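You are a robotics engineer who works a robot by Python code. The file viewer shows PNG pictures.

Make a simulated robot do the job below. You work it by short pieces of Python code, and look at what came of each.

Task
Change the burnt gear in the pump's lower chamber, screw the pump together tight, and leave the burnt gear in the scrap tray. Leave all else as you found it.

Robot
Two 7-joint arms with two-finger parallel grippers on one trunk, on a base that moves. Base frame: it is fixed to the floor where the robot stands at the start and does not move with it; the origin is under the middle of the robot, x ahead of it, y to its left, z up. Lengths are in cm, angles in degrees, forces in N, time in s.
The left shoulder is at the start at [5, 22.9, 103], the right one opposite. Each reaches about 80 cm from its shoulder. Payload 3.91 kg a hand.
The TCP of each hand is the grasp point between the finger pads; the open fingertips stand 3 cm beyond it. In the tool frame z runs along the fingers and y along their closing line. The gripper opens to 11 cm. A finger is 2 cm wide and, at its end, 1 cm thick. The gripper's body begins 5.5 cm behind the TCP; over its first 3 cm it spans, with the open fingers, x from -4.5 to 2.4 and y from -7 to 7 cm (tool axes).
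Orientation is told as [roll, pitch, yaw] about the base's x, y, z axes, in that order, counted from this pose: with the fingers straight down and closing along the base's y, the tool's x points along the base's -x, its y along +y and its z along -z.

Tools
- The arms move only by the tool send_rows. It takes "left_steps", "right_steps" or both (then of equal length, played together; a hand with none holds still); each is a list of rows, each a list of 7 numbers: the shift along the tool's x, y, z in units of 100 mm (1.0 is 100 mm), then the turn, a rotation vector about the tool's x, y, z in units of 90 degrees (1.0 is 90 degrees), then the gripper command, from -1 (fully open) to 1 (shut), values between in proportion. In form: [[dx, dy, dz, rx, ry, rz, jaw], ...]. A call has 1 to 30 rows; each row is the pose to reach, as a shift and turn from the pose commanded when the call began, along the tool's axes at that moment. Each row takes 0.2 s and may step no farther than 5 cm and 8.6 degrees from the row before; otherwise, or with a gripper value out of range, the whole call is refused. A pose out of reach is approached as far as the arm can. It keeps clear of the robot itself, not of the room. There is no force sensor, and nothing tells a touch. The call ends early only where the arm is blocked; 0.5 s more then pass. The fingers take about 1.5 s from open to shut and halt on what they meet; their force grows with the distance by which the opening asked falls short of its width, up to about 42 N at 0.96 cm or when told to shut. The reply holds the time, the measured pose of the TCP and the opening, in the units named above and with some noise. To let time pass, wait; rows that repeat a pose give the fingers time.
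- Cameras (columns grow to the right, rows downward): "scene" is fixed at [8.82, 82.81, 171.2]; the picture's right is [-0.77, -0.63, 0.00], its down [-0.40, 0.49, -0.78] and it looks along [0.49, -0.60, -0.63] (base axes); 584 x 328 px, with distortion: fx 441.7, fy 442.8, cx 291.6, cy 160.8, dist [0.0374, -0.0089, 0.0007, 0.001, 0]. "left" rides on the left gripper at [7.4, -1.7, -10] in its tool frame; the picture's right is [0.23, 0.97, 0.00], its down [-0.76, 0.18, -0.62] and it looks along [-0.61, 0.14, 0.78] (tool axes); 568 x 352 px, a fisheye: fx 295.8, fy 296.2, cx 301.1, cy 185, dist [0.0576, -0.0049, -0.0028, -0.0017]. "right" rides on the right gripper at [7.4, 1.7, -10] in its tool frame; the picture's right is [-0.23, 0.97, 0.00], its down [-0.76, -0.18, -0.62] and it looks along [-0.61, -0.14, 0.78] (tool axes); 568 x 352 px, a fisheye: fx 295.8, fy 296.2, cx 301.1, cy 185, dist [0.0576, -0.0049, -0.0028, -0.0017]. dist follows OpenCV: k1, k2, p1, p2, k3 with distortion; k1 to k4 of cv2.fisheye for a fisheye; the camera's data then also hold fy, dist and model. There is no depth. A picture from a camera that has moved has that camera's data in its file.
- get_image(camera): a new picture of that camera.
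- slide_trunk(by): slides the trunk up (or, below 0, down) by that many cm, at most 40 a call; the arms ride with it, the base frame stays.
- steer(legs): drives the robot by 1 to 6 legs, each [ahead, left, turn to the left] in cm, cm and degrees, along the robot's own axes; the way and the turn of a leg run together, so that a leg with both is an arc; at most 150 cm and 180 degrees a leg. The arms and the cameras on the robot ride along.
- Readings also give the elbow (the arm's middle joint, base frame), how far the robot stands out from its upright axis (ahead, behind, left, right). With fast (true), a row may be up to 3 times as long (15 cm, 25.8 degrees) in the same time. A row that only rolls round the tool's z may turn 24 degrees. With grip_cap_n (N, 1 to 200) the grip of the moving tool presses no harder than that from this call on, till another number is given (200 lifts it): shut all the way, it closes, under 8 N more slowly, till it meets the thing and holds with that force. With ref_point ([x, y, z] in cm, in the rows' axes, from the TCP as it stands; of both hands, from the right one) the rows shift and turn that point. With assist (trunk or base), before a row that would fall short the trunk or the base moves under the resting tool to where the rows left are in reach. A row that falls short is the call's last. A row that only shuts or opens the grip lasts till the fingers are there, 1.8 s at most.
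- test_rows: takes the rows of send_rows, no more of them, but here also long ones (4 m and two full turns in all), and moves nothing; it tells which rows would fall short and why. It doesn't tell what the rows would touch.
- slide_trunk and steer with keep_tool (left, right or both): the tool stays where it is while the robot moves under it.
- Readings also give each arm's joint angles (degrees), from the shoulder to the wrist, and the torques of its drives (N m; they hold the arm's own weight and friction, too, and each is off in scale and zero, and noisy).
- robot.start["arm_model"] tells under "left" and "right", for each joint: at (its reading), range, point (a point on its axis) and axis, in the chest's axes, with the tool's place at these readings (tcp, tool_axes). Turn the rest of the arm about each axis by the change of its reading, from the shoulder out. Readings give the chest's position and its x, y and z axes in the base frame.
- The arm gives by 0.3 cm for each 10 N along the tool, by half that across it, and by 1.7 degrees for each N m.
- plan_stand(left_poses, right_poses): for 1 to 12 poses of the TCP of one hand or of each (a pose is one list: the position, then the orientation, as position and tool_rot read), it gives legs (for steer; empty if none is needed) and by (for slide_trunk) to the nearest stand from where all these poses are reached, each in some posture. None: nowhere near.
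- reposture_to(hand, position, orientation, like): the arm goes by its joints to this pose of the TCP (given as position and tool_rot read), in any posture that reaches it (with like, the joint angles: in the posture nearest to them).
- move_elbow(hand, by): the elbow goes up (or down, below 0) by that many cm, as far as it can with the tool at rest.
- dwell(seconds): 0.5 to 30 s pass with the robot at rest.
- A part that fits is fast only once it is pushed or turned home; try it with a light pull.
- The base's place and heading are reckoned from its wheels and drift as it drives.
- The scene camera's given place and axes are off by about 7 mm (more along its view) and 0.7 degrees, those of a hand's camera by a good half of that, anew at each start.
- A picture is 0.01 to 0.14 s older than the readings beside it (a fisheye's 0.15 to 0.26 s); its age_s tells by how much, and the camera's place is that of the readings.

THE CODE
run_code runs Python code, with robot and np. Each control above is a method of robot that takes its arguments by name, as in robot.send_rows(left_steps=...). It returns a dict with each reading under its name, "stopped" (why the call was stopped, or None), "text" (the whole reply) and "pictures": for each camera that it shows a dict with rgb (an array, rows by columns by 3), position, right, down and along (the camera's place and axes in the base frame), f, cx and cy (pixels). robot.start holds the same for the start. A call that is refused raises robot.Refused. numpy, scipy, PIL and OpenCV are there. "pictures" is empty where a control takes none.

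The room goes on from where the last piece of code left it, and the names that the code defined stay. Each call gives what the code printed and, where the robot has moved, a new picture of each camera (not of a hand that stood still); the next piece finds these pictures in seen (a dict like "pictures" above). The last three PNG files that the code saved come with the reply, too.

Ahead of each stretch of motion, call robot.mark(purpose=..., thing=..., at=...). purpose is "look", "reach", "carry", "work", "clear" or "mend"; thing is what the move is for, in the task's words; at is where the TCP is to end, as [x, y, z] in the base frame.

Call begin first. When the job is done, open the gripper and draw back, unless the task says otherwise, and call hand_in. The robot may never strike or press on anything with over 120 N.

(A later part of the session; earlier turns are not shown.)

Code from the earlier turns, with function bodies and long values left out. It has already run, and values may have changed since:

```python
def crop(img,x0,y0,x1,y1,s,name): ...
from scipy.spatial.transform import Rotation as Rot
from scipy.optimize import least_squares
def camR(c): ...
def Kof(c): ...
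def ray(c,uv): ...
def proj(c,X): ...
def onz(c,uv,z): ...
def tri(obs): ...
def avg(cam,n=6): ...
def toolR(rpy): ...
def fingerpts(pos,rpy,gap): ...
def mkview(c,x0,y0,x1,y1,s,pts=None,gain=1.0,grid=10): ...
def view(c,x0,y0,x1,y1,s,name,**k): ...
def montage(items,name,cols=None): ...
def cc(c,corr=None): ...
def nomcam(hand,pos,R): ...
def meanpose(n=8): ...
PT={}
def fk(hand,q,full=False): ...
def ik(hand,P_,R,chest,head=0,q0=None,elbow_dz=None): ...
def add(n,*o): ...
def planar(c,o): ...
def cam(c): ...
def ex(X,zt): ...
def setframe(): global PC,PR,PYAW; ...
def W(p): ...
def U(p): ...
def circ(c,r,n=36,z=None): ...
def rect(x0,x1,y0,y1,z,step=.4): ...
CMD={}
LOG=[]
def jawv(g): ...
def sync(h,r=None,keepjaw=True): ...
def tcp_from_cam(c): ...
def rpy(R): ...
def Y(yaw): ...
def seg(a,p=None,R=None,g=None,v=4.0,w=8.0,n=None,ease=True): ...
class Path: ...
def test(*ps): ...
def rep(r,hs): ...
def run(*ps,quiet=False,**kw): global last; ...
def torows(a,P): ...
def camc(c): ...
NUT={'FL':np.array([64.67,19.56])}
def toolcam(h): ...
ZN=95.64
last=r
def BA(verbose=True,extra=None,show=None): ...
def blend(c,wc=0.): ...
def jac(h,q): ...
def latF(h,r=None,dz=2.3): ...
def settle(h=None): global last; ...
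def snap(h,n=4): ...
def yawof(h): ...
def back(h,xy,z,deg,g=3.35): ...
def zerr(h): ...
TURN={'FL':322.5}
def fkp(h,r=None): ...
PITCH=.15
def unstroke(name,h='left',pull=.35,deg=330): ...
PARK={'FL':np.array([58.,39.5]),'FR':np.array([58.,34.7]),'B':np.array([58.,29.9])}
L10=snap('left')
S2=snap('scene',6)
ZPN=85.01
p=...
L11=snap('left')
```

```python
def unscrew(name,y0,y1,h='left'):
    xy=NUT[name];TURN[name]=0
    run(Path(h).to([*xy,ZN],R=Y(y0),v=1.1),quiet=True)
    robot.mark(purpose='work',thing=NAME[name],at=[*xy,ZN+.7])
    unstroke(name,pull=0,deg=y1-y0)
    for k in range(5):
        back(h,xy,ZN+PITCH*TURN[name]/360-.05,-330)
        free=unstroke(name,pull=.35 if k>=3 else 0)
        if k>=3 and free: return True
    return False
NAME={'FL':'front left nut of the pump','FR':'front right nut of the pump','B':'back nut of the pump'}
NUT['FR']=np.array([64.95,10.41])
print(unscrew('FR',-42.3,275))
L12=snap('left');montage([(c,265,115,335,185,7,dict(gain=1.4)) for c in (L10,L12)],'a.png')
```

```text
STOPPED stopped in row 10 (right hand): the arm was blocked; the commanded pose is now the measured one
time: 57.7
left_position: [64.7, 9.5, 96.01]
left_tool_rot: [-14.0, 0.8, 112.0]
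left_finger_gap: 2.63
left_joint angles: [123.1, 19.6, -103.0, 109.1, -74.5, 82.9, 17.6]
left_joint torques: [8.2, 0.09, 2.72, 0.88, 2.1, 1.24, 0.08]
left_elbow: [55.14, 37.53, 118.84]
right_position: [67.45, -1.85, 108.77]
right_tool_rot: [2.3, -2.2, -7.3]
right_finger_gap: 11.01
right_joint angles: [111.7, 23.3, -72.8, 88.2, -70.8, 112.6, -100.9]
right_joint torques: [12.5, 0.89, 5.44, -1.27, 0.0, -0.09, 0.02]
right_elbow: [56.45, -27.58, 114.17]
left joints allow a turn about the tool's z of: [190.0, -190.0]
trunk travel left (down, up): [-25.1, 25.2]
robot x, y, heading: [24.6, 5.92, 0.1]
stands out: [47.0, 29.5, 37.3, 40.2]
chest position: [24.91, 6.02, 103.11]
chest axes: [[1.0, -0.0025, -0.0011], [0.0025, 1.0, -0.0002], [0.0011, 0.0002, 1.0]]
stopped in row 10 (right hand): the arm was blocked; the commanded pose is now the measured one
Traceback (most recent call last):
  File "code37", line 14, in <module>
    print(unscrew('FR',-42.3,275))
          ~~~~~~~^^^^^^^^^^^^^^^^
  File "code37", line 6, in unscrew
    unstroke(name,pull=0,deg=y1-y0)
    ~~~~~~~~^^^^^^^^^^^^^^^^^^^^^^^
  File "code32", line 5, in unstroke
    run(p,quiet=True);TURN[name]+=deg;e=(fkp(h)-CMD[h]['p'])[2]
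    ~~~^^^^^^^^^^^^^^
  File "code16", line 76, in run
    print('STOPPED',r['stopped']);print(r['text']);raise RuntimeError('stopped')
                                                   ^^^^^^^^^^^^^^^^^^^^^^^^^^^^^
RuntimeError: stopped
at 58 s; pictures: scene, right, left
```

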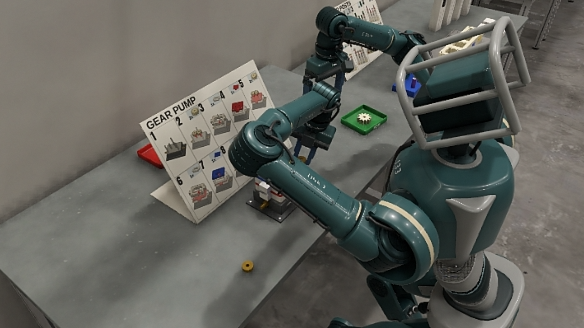

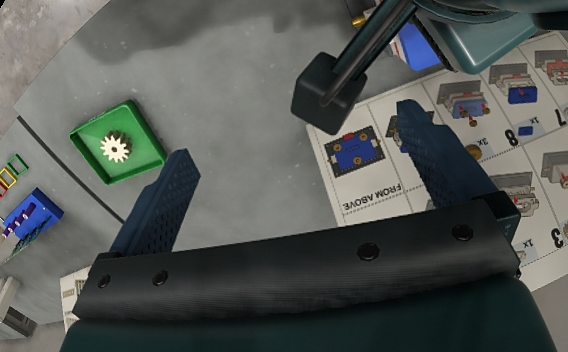

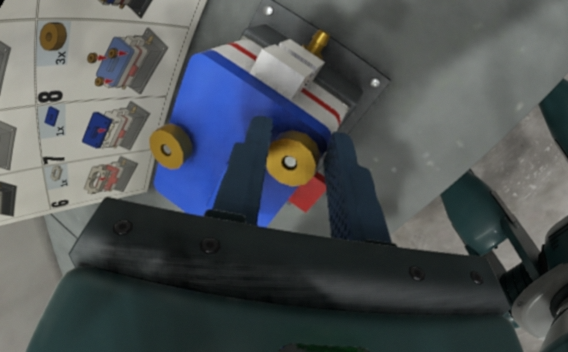

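```python
settle();print(last['text'])
sync('left');sync('right');CMD['left']['g']=0;CMD['right']['g']=11
La=snap('left');Ra=snap('right');Sa=snap('scene',6)
print('left cam',La['position'],'right cam',Ra['position'])
fr_=fingerpts(last['right_position'],last['right_tool_rot'],11);print(fr_.round(1))
print(fingerpts(last['left_position'],last['left_tool_rot'],2.63).round(1), latF('left'))
view(Sa,230,0,400,220,6,'a.png',gain=1.5,pts=proj(cam(Sa),np.vstack([fr_,La['position']])))
view(Ra,220,0,568,220,4,'b.png',gain=1.3,pts=proj(cam(Ra),[La['position']]))
view(La,130,0,420,240,4.5,'c.png',gain=1.3,pts=proj(cam(La),[PT[k] for k in ('nutFR','nutB','screwFR','earRB','earRF','tabR')]))
```

```text
time: 58.2
left_position: [64.8, 9.6, 96.09]
left_tool_rot: [-12.5, 1.3, 113.2]
left_finger_gap: 2.6
left_joint angles: [122.6, 20.1, -102.7, 108.5, -73.4, 82.8, 17.8]
left_joint torques: [8.43, 1.55, 2.48, -0.01, 2.46, 1.2, 0.42]
left_elbow: [55.19, 37.6, 118.67]
right_position: [67.49, -1.7, 108.75]
right_tool_rot: [2.5, -2.1, -6.9]
right_finger_gap: 11.01
right_joint angles: [111.6, 23.2, -72.6, 88.0, -70.9, 112.4, -101.5]
right_joint torques: [12.47, 0.0, 4.95, -0.73, 0.61, 0.76, -0.27]
right_elbow: [56.7, -27.55, 114.59]
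trunk travel left (down, up): [-25.1, 25.2]
robot x, y, heading: [24.63, 5.95, 0.1]
stands out: [47.1, 29.5, 37.5, 40.2]
chest position: [24.93, 6.0, 103.11]
chest axes: [[1.0, -0.002, -0.0009], [0.002, 1.0, 0.0004], [0.0009, -0.0004, 1.0]]
left cam [ 67.15594654   2.80341558 106.43805383] right cam [ 59.90030889   0.47949131 118.59933132]
[[ 69.3   3.8 106. ]
 [ 69.4   4.7 106.1]
 [ 67.3   4.  106. ]
 [ 67.4   5.  106. ]
 [ 68.   -7.2 105.6]
 [ 67.8  -8.2 105.5]
 [ 66.   -6.9 105.5]
 [ 65.9  -7.9 105.4]]
[[63.9 10.2 92.9]
 [63.   9.8 92.6]
 [64.6  8.4 92.9]
 [63.7  8.  92.7]
 [66.2 11.2 93.4]
 [67.1 11.6 93.6]
 [67.   9.4 93.5]
 [67.9  9.8 93.7]] [12.38438859 -4.37343849]
at 58 s; pictures: scene, a.png, b.png, c.png
```

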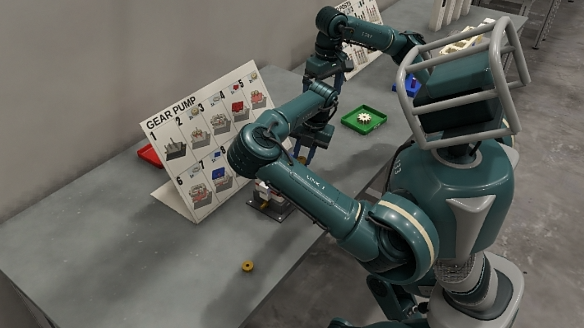

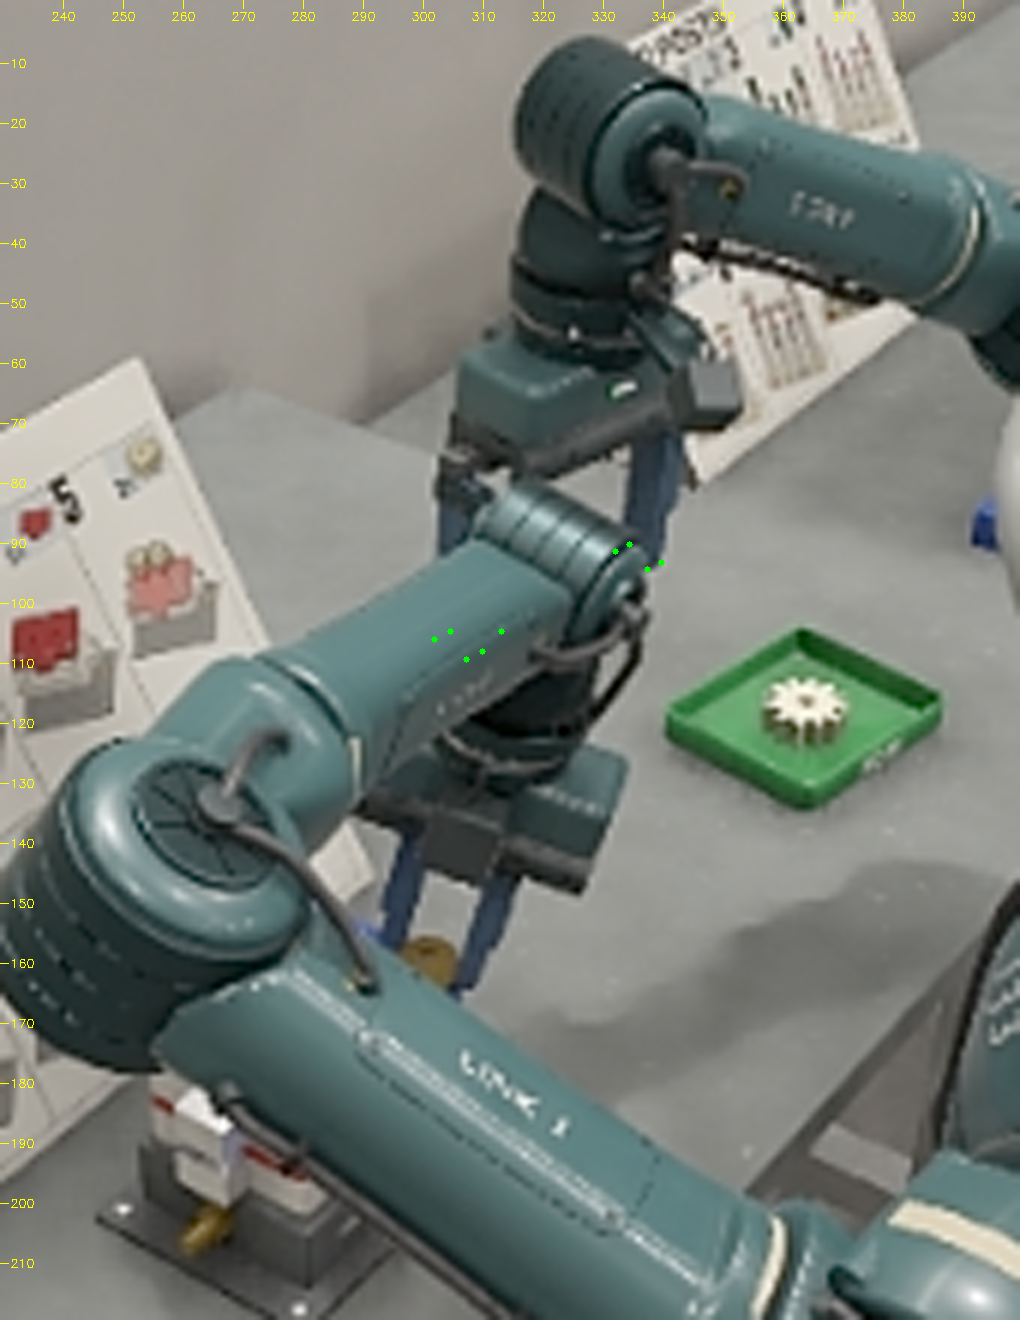

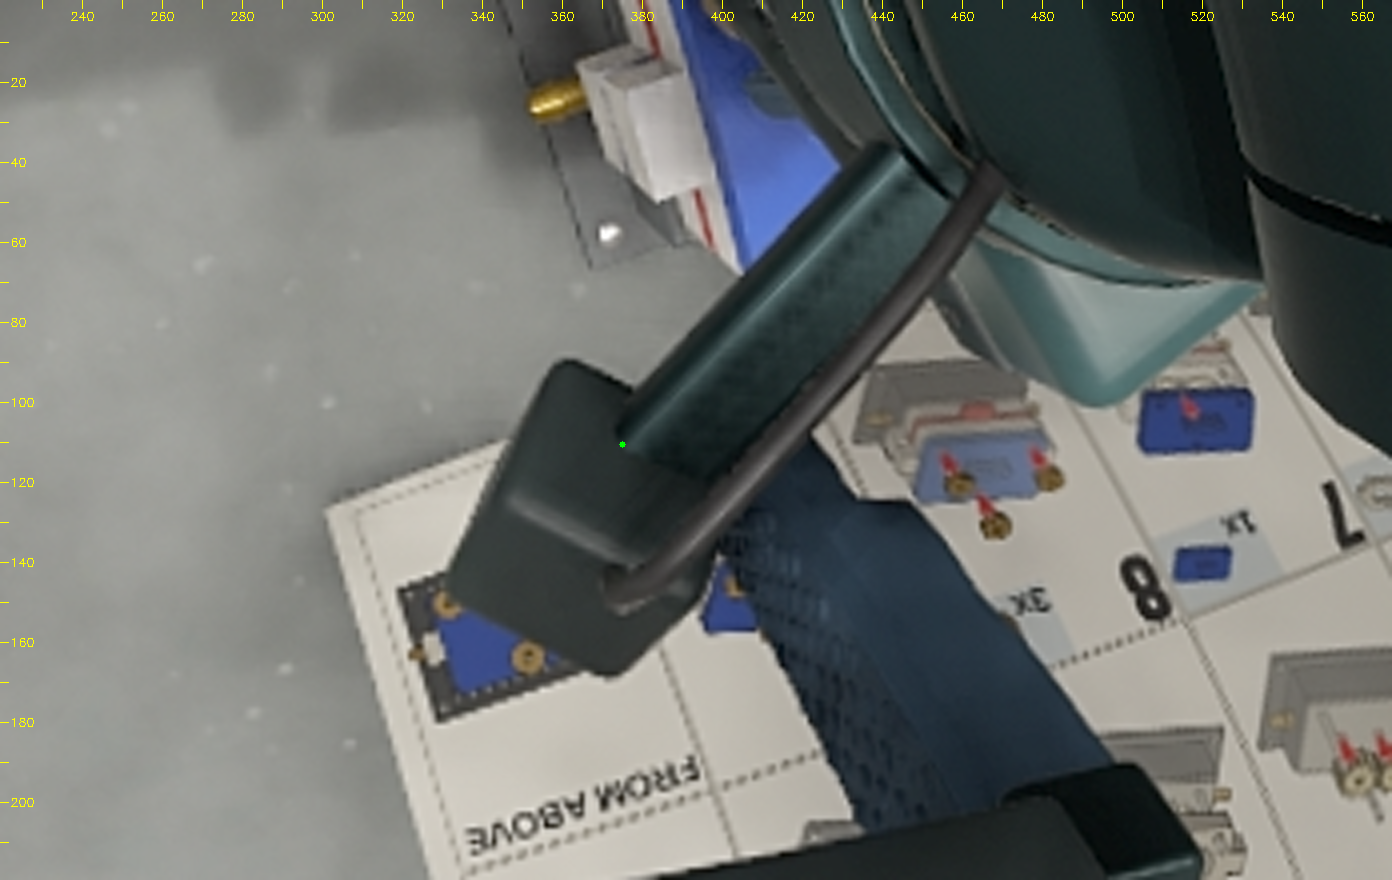

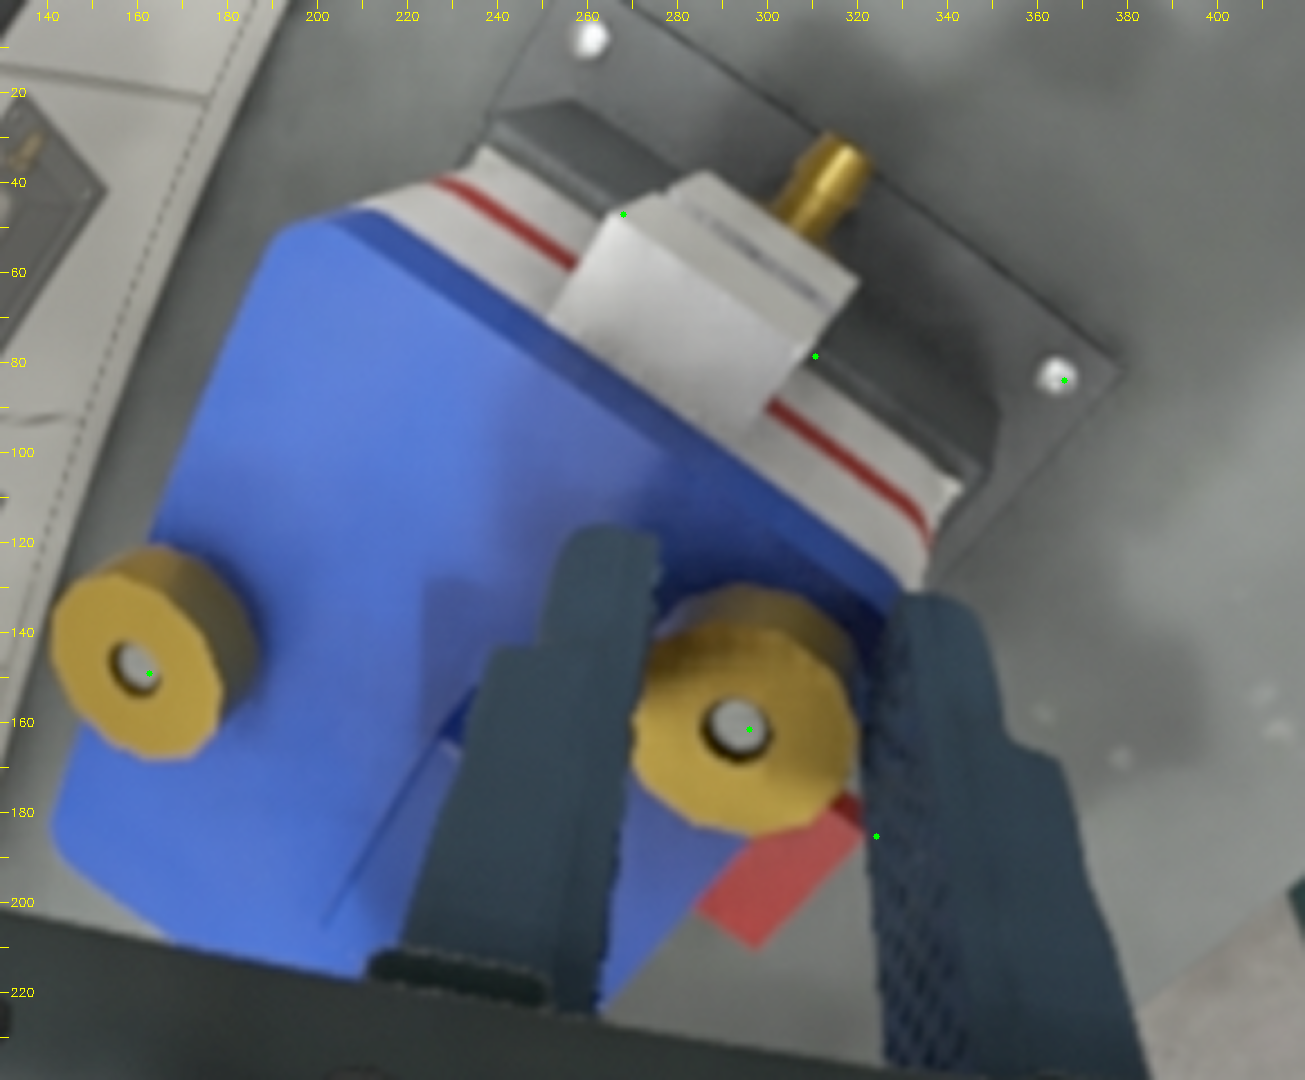

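```python
CMD['left']=dict(p=np.array([64.7,9.5,96.01]),R=toolR([-14,.8,112]),g=0);CMD['right']=dict(p=np.array([67.45,-1.85,108.77]),R=toolR([2.3,-2.2,-7.3]),g=11)
robot.mark(purpose='mend',thing='right hand, caught on the left hand camera',at=[68.3,-1.6,116])
pr=Path('right').by([.5,.2,1.5],n=1).by([.3,0,5.5],n=2);test(pr)
pl=Path('left').grip(3.4)
run(pl,quiet=True);run(pr);rep(last,['left'])
```

```text
every row is in reach
right t 60.0 [68.1, -1.52, 115.8] [2.4, -2.1, -6.5] err [-0.15  0.13  0.03] [0.1 0.1 0.8] gap 11.01 
   q [127.9, 19.1, -86.2, 73.2, -59.3, 111.3, -111.8] tq [11.62, 1.07, 4.66, -2.65, -0.09, 0.0, 0.05] elb [53.15, -25.06, 121.41] chest z 103.16
left t 60.0 [64.49, 9.82, 95.85] [-10.8, 0.7, 113.6] err [-0.21  0.32 -0.16] [-1.1  3.   1.6] gap 3.44 
   q [121.9, 20.4, -102.8, 108.4, -72.4, 83.0, 17.7] tq [11.13, 1.0, 5.17, -2.41, 0.17, -0.16, -0.04] elb [55.44, 37.67, 118.35] chest z 103.16
at 60 s; pictures: scene, right, left
```

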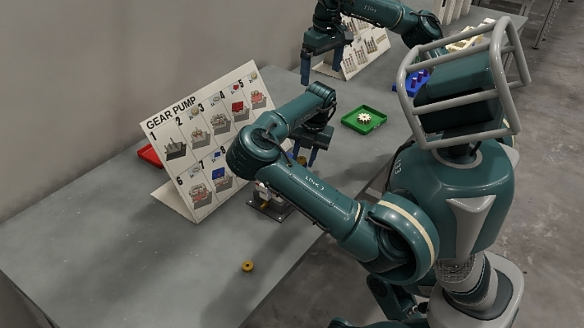

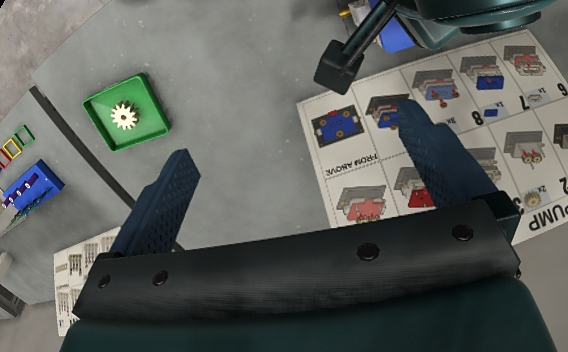

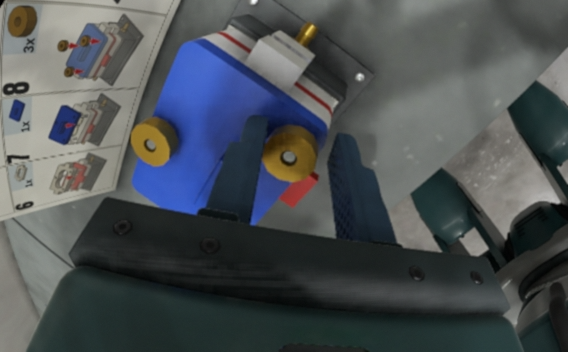

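```python
sync('left');sync('right')
robot.mark(purpose='mend',thing='left hand upright on the front right nut; right hand out of its way',at=[*NUT['FR'],97.3])
pr=Path('right').curve([[67,-12,116],[66,-29,101]],R=Y(-10),g=6.5,r=6);test(pr)
run(pr)
pl=Path('left').to([64.8,10.15,96.8],R=toolR([-6,.4,113.6]),n=1).to([*NUT['FR'],97.3],R=Y(113.6),n=2)
run(pl);settle();rep(last,['left','right'])
L13=snap('left');R2=snap('right')
view(L13,130,0,420,240,4.5,'a.png',gain=1.3,pts=np.vstack([proj(camc(L13),circ([*NUT['FR'],93.86],1.4)),proj(camc(L13),circ([*NUT['B'],93.8],1.4))]))
view(R2,200,0,400,200,5,'b.png',gain=1.1)
```

```text
every row is in reach
right t 62.8 [66.14, -29.09, 101.14] [0.0, -0.1, -9.7] err [ 0.14 -0.09  0.14] [-0.  -0.1  0.3] gap 6.51 
   q [133.5, 64.8, -113.2, 101.1, -69.5, 102.9, -135.4] tq [8.75, -6.02, 5.48, -2.05, -0.01, 0.06, 0.09] elb [41.02, -44.27, 112.68] chest z 103.16
left t 63.8 [64.8, 10.4, 97.24] [0.6, 0.1, 113.9] err [-0.15 -0.01 -0.06] [-0.3  0.5  0.3] gap 3.41 
   q [118.8, 22.8, -99.7, 101.1, -63.2, 87.0, 9.3] tq [12.02, 0.3, 5.14, -2.52, 0.04, 0.05, -0.06] elb [55.98, 38.99, 116.9] chest z 103.16
left t 64.3 [64.79, 10.39, 97.22] [0.5, 0.1, 113.9] err [-0.16 -0.02 -0.08] [-0.3  0.4  0.3] gap 3.41 
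   q [118.8, 22.7, -99.8, 101.2, -63.3, 87.0, 9.3] tq [12.62, 0.08, 5.13, -2.46, 0.0, -0.04, 0.0] elb [55.98, 38.99, 116.9] chest z 103.07
right t 64.3 [66.13, -29.08, 101.16] [0.0, -0.2, -9.8] err [ 0.13 -0.08  0.16] [-0.  -0.2  0.2] gap 6.51 
   q [133.5, 64.7, -113.2, 101.1, -69.5, 102.9, -135.3] tq [9.01, -5.43, 5.43, -1.85, 0.01, 0.03, 0.02] elb [41.15, -44.07, 112.87] chest z 103.07
at 64 s; pictures: scene, right, left, a.png, b.png
```

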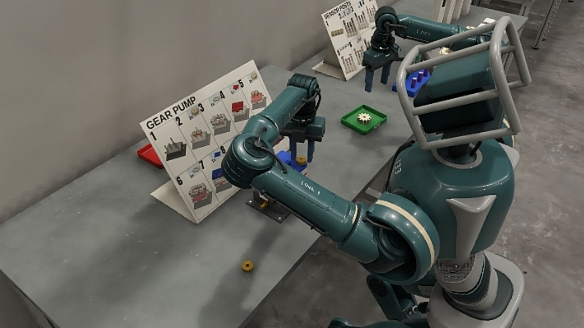

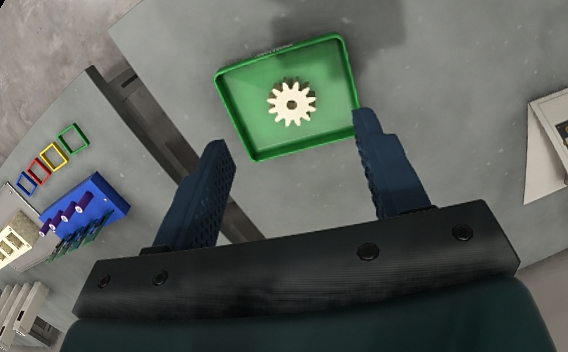

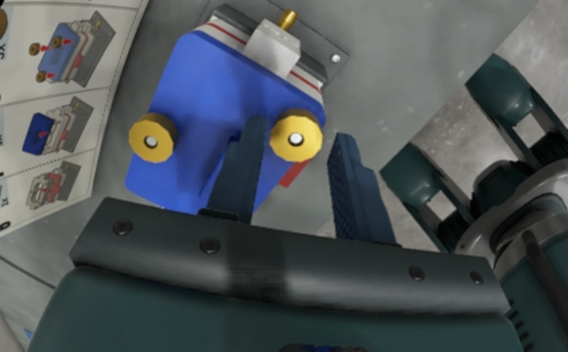

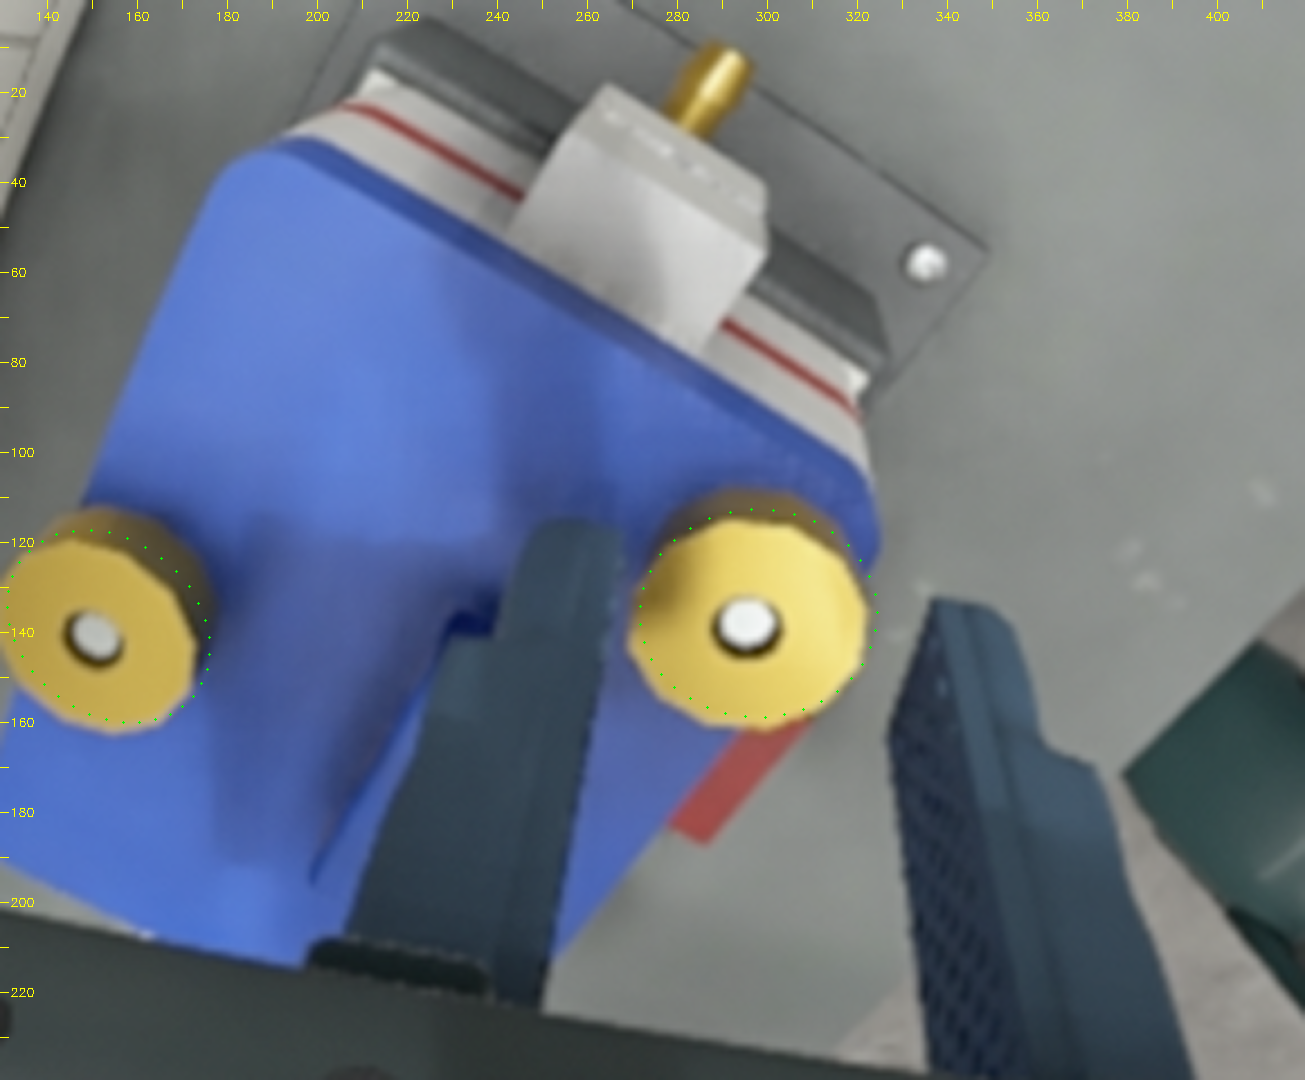

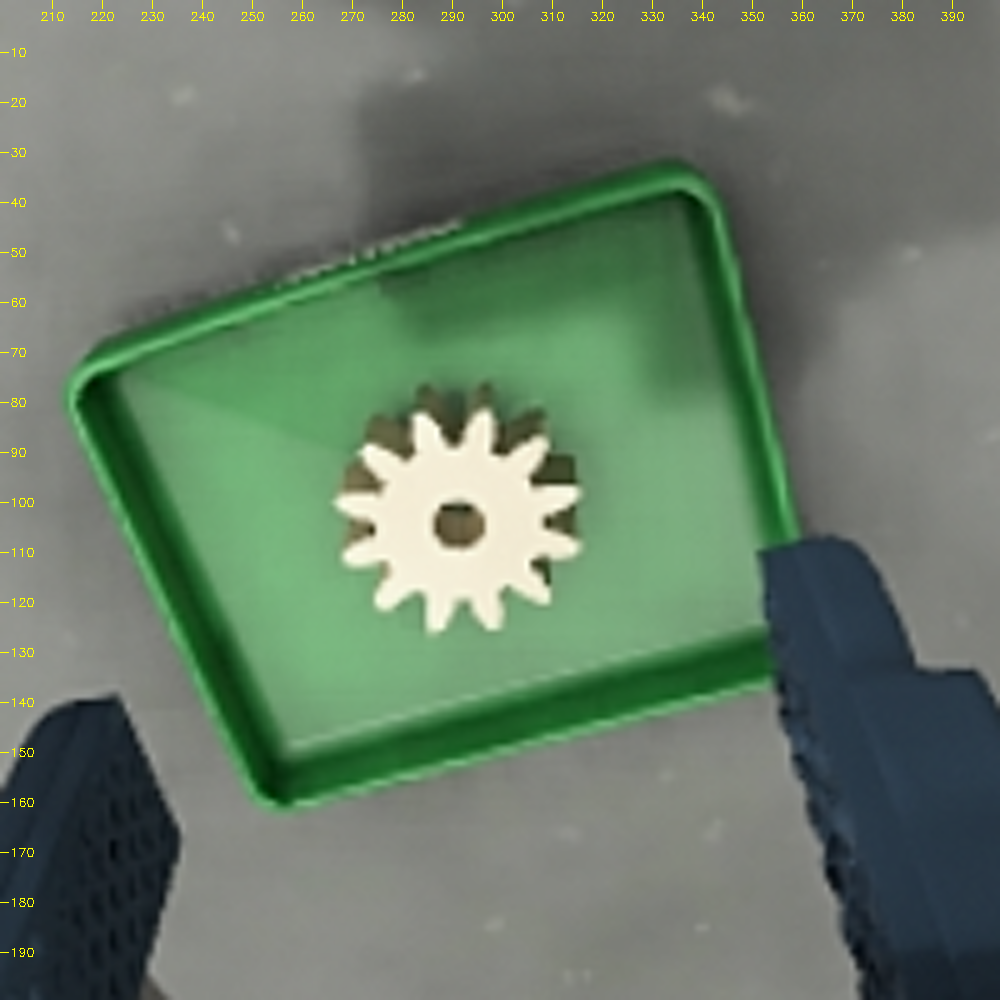

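```python
def fkR(h,r=None): return jac(h,(r or last)[h+'_joint angles'])[3]
def rv(A,B): return np.degrees(Rot.from_matrix(A@B.T).as_rotvec())
for h,c,r in LOG[-24:]+[('left',CMD['left'],last),('right',CMD['right'],last)]:
    print(h,c['p'].round(2),rpy(c['R'])[2].round(0),(fkp(h,r)-c['p']).round(2),(np.array(r[h+'_position'])-c['p']).round(2),rv(fkR(h,r),c['R']).round(2),rv(toolR(r[h+'_tool_rot']),c['R']).round(2))
print(onz(camc(L13),(295.5,138.9),93.86),onz(camc(L13),(150.6,141.3),93.8),NUT)
print(onz(camc(L11),(298,131.5),93.8))
```

```text
left [64.67 19.56 95.72] -42.0 [-0.03  0.    0.09] [-0.08 -0.04 -0.09] [-0.03 -0.03  0.13] [-0.07  0.07  0.1 ]
left [64.61 19.53 95.64] -38.0 [0.02 0.06 0.13] [-0.01 -0.01 -0.01] [ 0.06  0.03 -0.12] [ 0.08 -0.06 -0.2 ]
left [64.66 19.56 95.64] 107.0 [-0.11  0.14  0.07] [-0.2   0.16  0.05] [ 0.31  0.12 -0.08] [ 0.26  0.19 -0.1 ]
left [64.57 19.61 95.72] -95.0 [ 0.01 -0.04  0.11] [-0.02 -0.11  0.02] [-0.52  0.03  0.28] [-0.4   0.04 -0.1 ]
left [64.54 19.57 96.02] -80.0 [ 0.01  0.02 -0.16] [ 0.04 -0.07 -0.27] [-0.31  0.03  0.13] [-0.39 -0.07  0.1 ]
left [64.55 19.6  95.74] -50.0 [0.06 0.11 0.13] [0.22 0.05 0.09] [-0.21  0.03  0.01] [-0.35  0.1  -0.2 ]
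left [64.55 19.6  96.14] -80.0 [ 0.01  0.06 -0.26] [ 0.11  0.12 -0.27] [ 0.06 -0.04  0.23] [ 0.02 -0.1   0.1 ]
left [64.55 19.6  95.84] -50.0 [ 0.03  0.09 -0.02] [0.11 0.09 0.  ] [-0.22  0.03 -0.23] [-0.28  0.03 -0.5 ]
left [64.55 19.6  96.24] -80.0 [-0.01  0.04 -0.21] [ 0.11 -0.05 -0.23] [-0.01  0.13  0.24] [-0.02  0.1   0.2 ]
left [64.55 19.6  96.  ] -50.0 [0.04 0.07 0.03] [0.1  0.08 0.  ] [-0.28  0.04  0.25] [-0.42  0.04 -0.  ]
left [64.55 19.6  96.49] -80.0 [ 0.01  0.02 -0.3 ] [ 0.11 -0.04 -0.33] [-0.29  0.23  0.34] [-0.13  0.18  0.2 ]
left [64.55 19.6  96.14] -50.0 [0.11 0.06 0.13] [0.21 0.05 0.18] [-0.14 -0.05 -0.24] [-0.08 -0.06 -0.3 ]
left [64.55 19.6  96.62] -80.0 [0.06 0.   0.09] [ 0.04 -0.01 -0.14] [-0.09 -0.15  0.19] [-0.06 -0.21  0.  ]
left [58.  39.5 86.5] -90.0 [-0.05  0.1  -0.16] [0.   0.08 0.02] [0.01 0.18 0.06] [ 0.   0.3 -0.1]
left [58.   39.5  85.03] -90.0 [ 0.04 -0.06 -0.12] [ 0.15 -0.06  0.03] [-0.06  0.14  0.03] [0.  0.3 0. ]
left [58.   39.5  84.86] -90.0 [ 0.08  0.01 -0.  ] [ 0.17 -0.06  0.17] [-0.12  0.09  0.2 ] [0.  0.2 0. ]
left [58.   39.5  87.36] -90.0 [ 0.07  0.04 -0.1 ] [0.21 0.01 0.08] [-0.06  0.04  0.03] [-0.1  0.2 -0. ]
left [64.98 10.41 97.8 ] -55.0 [ 0.07  0.02 -0.08] [ 0.11 -0.09  0.14] [-0.09  0.19 -0.11] [-0.17  0.25 -0.2 ]
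left [64.95 10.41 95.64] -42.0 [ 0.04 -0.04 -0.03] [ 0.11 -0.06  0.16] [-0.12  0.06  0.12] [-0.01  0.14  0.  ]
left [64.95 10.41 95.77] -85.0 [-0.26 -0.79  0.37] [-0.25 -0.91  0.24] [  19.89    3.47 -161.57] [  19.8     3.58 -161.78]
left [64.7   9.5  96.01] 112.0 [-0.37  0.22 -0.08] [-0.45  0.23 -0.12] [-0.86  2.17  1.45] [-0.8   2.16  1.47]
right [ 68.25  -1.65 115.77] -7.0 [-0.12  0.22  0.02] [-0.15  0.13  0.03] [-0.02  0.08  0.94] [0.11 0.09 0.8 ]
right [ 66. -29. 101.] -10.0 [ 0.07 -0.07  0.1 ] [ 0.14 -0.09  0.14] [-0.02 -0.13  0.34] [-0.02 -0.1   0.3 ]
left [64.95 10.41 97.3 ] 114.0 [-0.09 -0.01 -0.06] [-0.15 -0.01 -0.06] [-0.26  0.42  0.38] [-0.33  0.51  0.3 ]
left [64.95 10.41 97.3 ] 114.0 [-0.12 -0.01 -0.15] [-0.16 -0.02 -0.08] [-0.07  0.38  0.24] [-0.29  0.42  0.3 ]
right [ 66. -29. 101.] -10.0 [ 0.09 -0.03  0.11] [ 0.13 -0.08  0.16] [-0.09 -0.13  0.31] [-0.03 -0.2   0.2 ]
[64.98706651 10.59013807 93.86      ] [71.64461407 15.51548549 93.8       ] {'FL': array([64.55, 19.6 ]), 'FR': array([64.95, 10.41]), 'B': array([71.54240959, 15.31004983])}
[64.9236742  10.39049963 93.8       ]
at 64 s; pictures: none, as the robot has not moved
```

```python
from scipy.ndimage import map_coordinates,gaussian_filter1d
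def samp(img,uv): return map_coordinates(img,[uv[...,1],uv[...,0]],order=1,mode='nearest')
def nutfit(c,k,xy,z,span=95):
    I=c['rgb'].astype(float);Yl=(I[...,0]-I[...,2])/(I.sum(2)+30);xy=np.array(xy,float)
    for it in range(2):
        d=xy-k['position'][:2];a0=np.arctan2(d[1],d[0]);A=a0+np.radians(np.arange(-span,span+.1,1.5));rr=np.arange(1.0,1.75,.01)
        X=np.stack([xy[0]+np.outer(np.cos(A),rr),xy[1]+np.outer(np.sin(A),rr),np.full((len(A),len(rr)),z)],-1)
        v=samp(Yl,proj(k,X.reshape(-1,3)).reshape(len(A),len(rr),2));g=gaussian_filter1d(v,4,axis=1,order=1);R_=rr[g.argmin(1)]
        E=np.c_[xy[0]+R_*np.cos(A),xy[1]+R_*np.sin(A)];best=None
        for ph in (0,10,20):
            def f(x):
                q=E-x[:2];an=np.degrees(np.arctan2(q[:,1],q[:,0]));return np.hypot(*q.T)*np.cos(np.radians((an-x[3]+15)%30-15))-x[2]
            s=least_squares(f,[*xy,1.36,ph],loss='soft_l1',f_scale=.015)
            if best is None or s.cost<best.cost: best=s
        xy=best.x[:2]
    return xy,best.x[2],best.x[3]%30,np.std(best.fun)
print(nutfit(L11,camc(L11),NUT['FR'],93.8),nutfit(L13,camc(L13),NUT['FR'],93.86))
def rebase(h,dp,dr=(0,0,0)):
    CMD[h]['p']=CMD[h]['p']+np.array(dp,float);CMD[h]['R']=Rot.from_rotvec(np.radians(dr)).as_matrix()@CMD[h]['R']
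rebase('left',(-.09,-.11,-.1),(-.05,.3,.25));rebase('right',(.1,-.06,.1),(-.05,-.14,.3))
```

```text
(array([64.95962566, 10.40219923]), np.float64(1.3496876481990978), np.float64(16.117466957592804), np.float64(0.014928046153444055)) (array([64.94552836, 10.60804233]), np.float64(1.4297273040596516), np.float64(1.9165166515734953), np.float64(0.08008323851388797))
at 64 s; pictures: none, as the robot has not moved
```

```python
o=np.array([(269,141),(274,151.5),(286,159.8),(300,161.7),(313,157),(321.7,147),(322,134),(316,123),(303.5,115.7),(290,115),(277.5,120),(270,130)])
Q=onz(camc(L13),o,93.86);c_=Q.mean(0);an=np.arctan2(*(Q-c_)[:,1::-1].T);fl_=(np.degrees(np.angle(np.exp(12j*an).mean()))/12+15)%30;print(c_,fl_)
y0=fl_+30*round((113.6-fl_)/30);print(y0)
TURN['FR']=y0+42.3
robot.mark(purpose='work',thing=NAME['FR'],at=[*NUT['FR'],ZN+.7])
run(Path('left').to([*NUT['FR'],ZN+.03],R=Y(y0),v=1.1),quiet=True)
unstroke('FR',pull=0,deg=275-y0)
back('left',NUT['FR'],ZN+PITCH*TURN['FR']/360-.05,-330);rep(last,['left'])
unstroke('FR',pull=0)
```

```text
[65.01331131 10.57706875 93.86      ] 1.0915540776667445
121.09155407766674
FR turned 317.3 z [64.96, 10.47, 95.68] zerr -0.05 fk -0.08 gap 2.49 F [ 1.8 -1.8] q7 158.4 tq [11.24, 1.18, 2.74, -2.92, 0.16, 0.51, 0.02]
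left t 71.8 [64.98, 10.43, 95.8] [0.0, -0.4, -55.3] err [0.03 0.02 0.08] [-0.3 -0.2 -0.3] gap 3.42 
   q [103.5, 23.8, -84.3, 102.8, -75.5, 97.7, -154.7] tq [12.46, 0.48, 5.7, -1.92, 0.14, 0.12, -0.03] elb [58.14, 39.54, 110.04] chest z 103.13
FR turned 647.3 z [65.1, 10.49, 96.01] zerr 0.15 fk -0.04 gap 2.62 F [0.5 1.1] q7 159.1 tq [11.08, 1.02, 3.6, -3.62, 0.19, -0.16, 0.0]
at 76 s; pictures: scene, left
```

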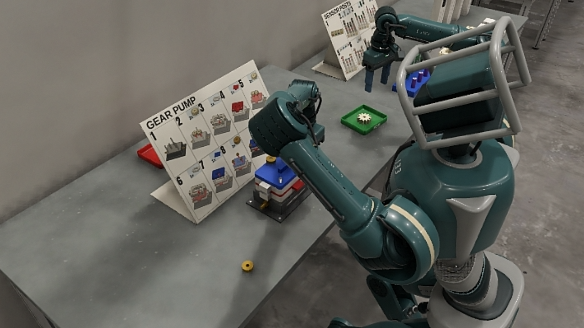

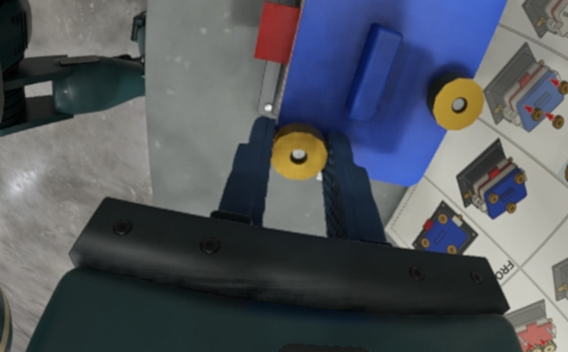

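```python
ims=[]
for k in range(3):
    back('left',NUT['FR'],ZN+PITCH*TURN['FR']/360-.05,-330)
    free=unstroke('FR',pull=.35 if k==2 else 0);ims.append(snap('left',2))
print(free);montage([(c,265,115,335,185,7,dict(gain=1.4)) for c in ims],'a.png')
```

```text
FR turned 977.3 z [64.95, 10.46, 95.92] zerr -0.08 fk -0.1 gap 2.66 F [1.2 0.3] q7 159.5 tq [10.9, 1.47, 3.4, -3.8, 0.24, 0.06, 0.0]
FR turned 1307.3 z [65.03, 10.38, 96.19] zerr 0.06 fk -0.08 gap 2.5 F [ 0.5 -0.1] q7 159.8 tq [11.5, 1.03, 3.31, -3.64, 0.07, 0.07, 0.01]
FR turned 1637.3 z [64.99, 10.43, 96.54] zerr -0.08 fk -0.16 gap 2.63 F [0.2 0.3] q7 160.4 tq [11.8, 1.17, 4.09, -3.71, 0.06, -0.05, -0.01]
True
at 99 s; pictures: scene, left, a.png
```

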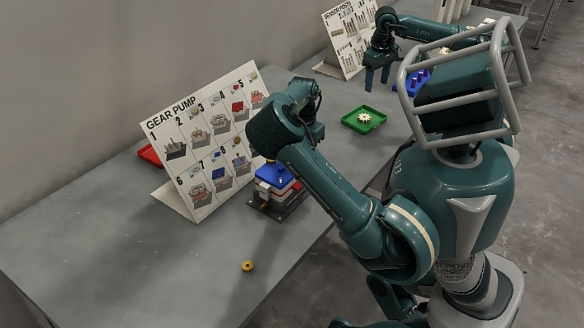

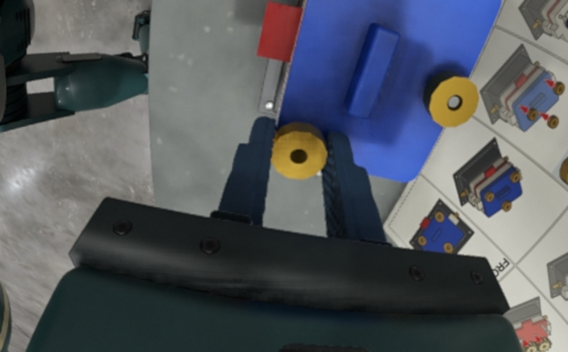

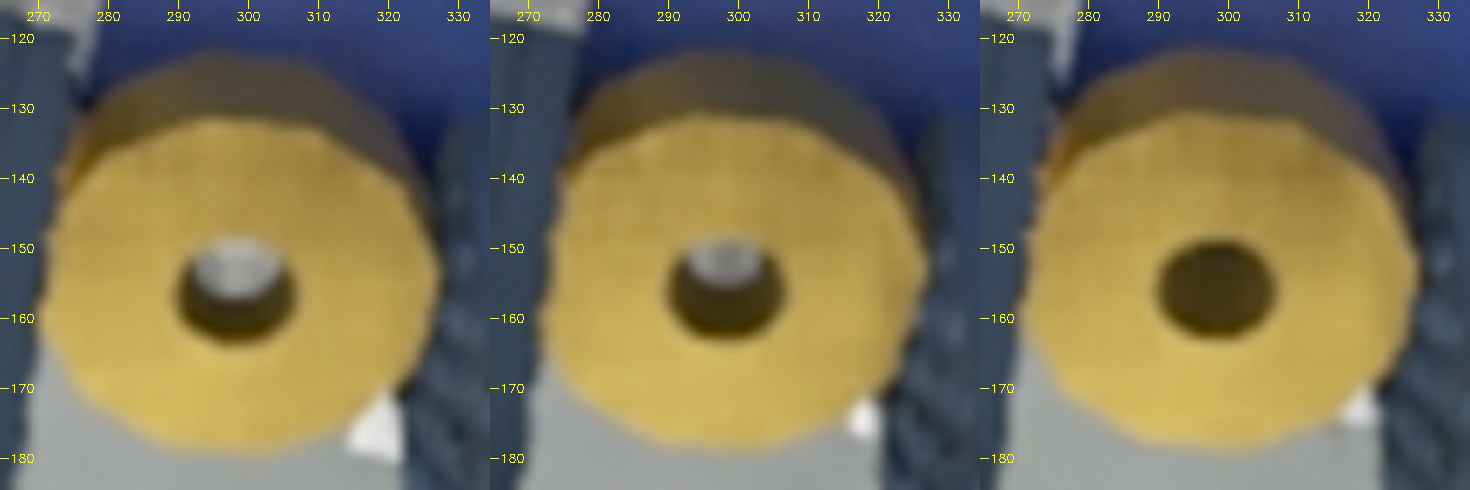

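```python
def parknut(name):
    robot.mark(purpose='carry',thing=NAME[name],at=[*PARK[name],ZPN])
    a=CMD['left']['p'];P_=PARK[name]
    p=Path('left').curve([[a[0],a[1],100.5],[P_[0]+1.5,P_[1]-3,99],[*P_,92],[*P_,85.4]],R=Y(270),r=2.5).to([*P_,84.92],n=1)
    run(p);print((fkp('left')-CMD['left']['p']).round(2))
    robot.mark(purpose='clear',thing=NAME[name],at=[*P_,88])
    run(Path('left').grip(3.7).by([0,0,2.5],n=1),quiet=True)
parknut('FR')
robot.mark(purpose='reach',thing=NAME['B'],at=[*NUT['B'],ZN])
p=Path('left').curve([[58.5,33.5,98],[67,21,100.5],[*NUT['B'],100.5],[*NUT['B'],97.8]],R=-312.3,g=3.6,w=23,r=4,t0=.1,t1=.95)
test(p);run(p,fast=True);settle()
L14=snap('left');print(nutfit(L14,camc(L14),NUT['B'],93.8),NUT['B'])
view(L14,200,50,400,220,6,'a.png',gain=1.2,pts=proj(camc(L14),circ([*NUT['B'],93.8],1.4)))
```

```text
left t 102.5 [58.02, 34.78, 84.98] [0.1, 0.1, -90.1] err [0.02 0.08 0.06] [ 0.1 -0.1 -0.1] gap 0.0 
   q [124.1, 72.9, -125.4, 131.3, -84.4, 81.9, 144.9] tq [6.02, -4.2, 4.14, -0.26, -0.03, -0.29, 0.02] elb [39.51, 57.82, 108.09] chest z 103.0
[-0.04  0.12  0.07]
every row is in reach
left t 107.7 [71.57, 15.4, 97.94] [-0.2, -0.4, -42.4] err [0.03 0.09 0.14] [-0.4 -0.2 -0.1] gap 3.71 
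   q [106.3, 27.2, -87.0, 90.1, -75.4, 99.9, -157.8] tq [13.49, -0.68, 5.02, -1.73, 0.11, 0.12, -0.03] elb [57.11, 41.04, 111.18] chest z 102.98
(array([71.62966377, 15.23325527]), np.float64(1.3586140949679195), np.float64(18.296974339868495), np.float64(0.03483513913488196)) [71.54240959 15.31004983]
at 108 s; pictures: scene, left, a.png
```

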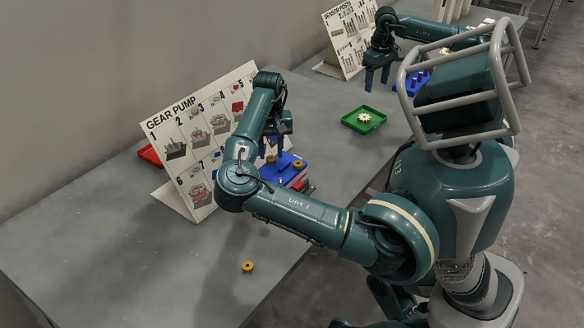

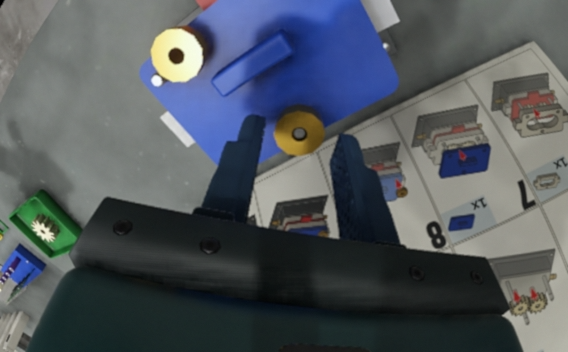

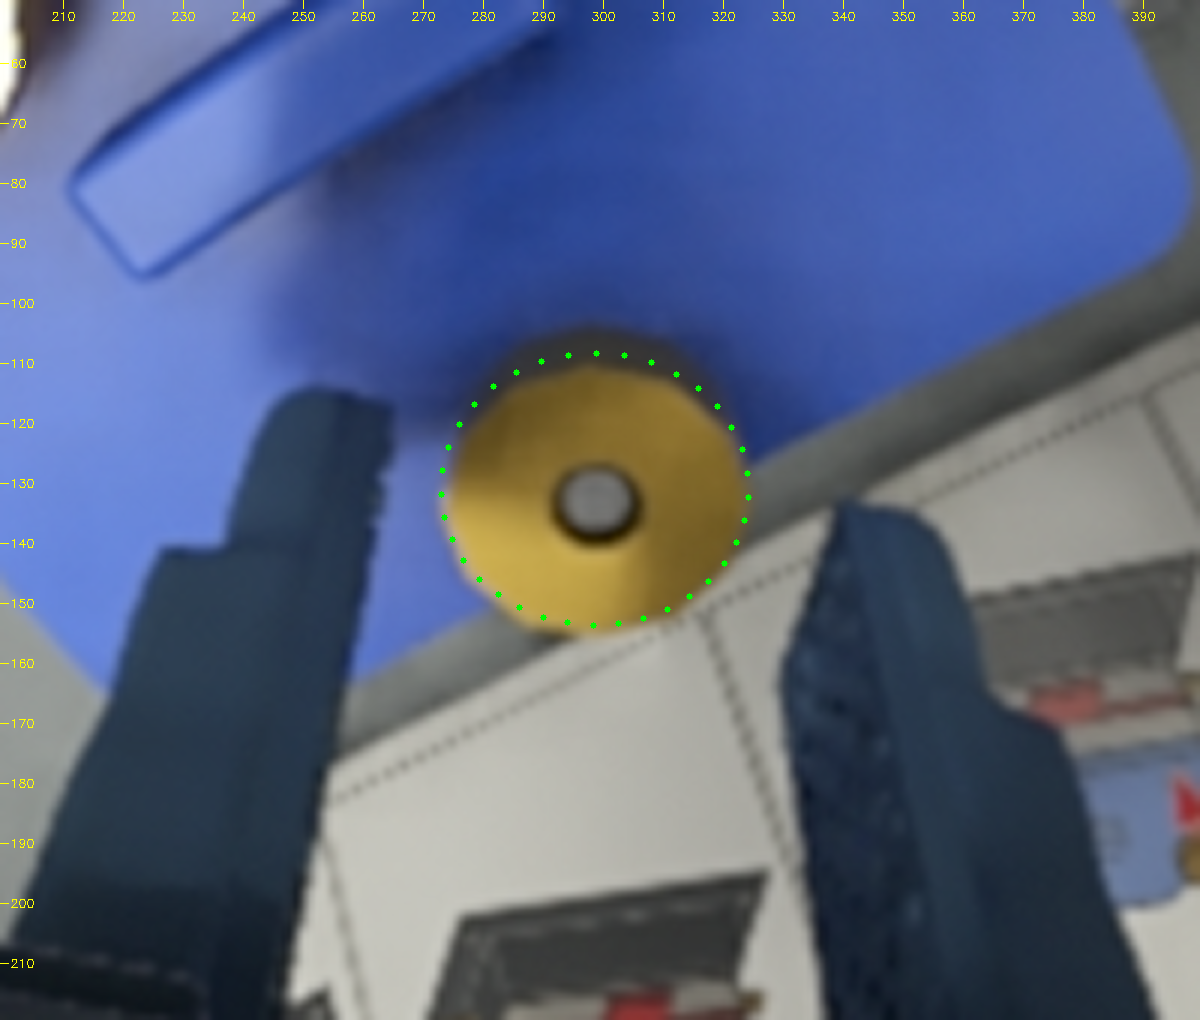

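```python
S3=snap('scene',8)
view(L14,120,0,260,130,8,'a.png',gain=1.0);view(S3,255,135,320,195,14,'b.png',gain=1.1)
print(onz(camc(L14),(157,81),93.68))
for h,c,r in LOG[-5:]: print(c['p'].round(2),r['time'],r['left_finger_gap'],r['left_position'])
```

```text
[65.0581574  10.36416846 93.68      ]
[64.95 10.41 96.13] 95.7 3.39 [64.99, 10.37, 96.21]
[64.95 10.41 96.62] 99.5 2.63 [64.99, 10.43, 96.54]
[58.   34.7  84.92] 102.5 0.0 [58.02, 34.78, 84.98]
[58.   34.7  87.42] 104.0 3.71 [58.06, 34.8, 87.45]
[71.54 15.31 97.8 ] 107.7 3.71 [71.57, 15.4, 97.94]
at 108 s; pictures: a.png, b.png
```

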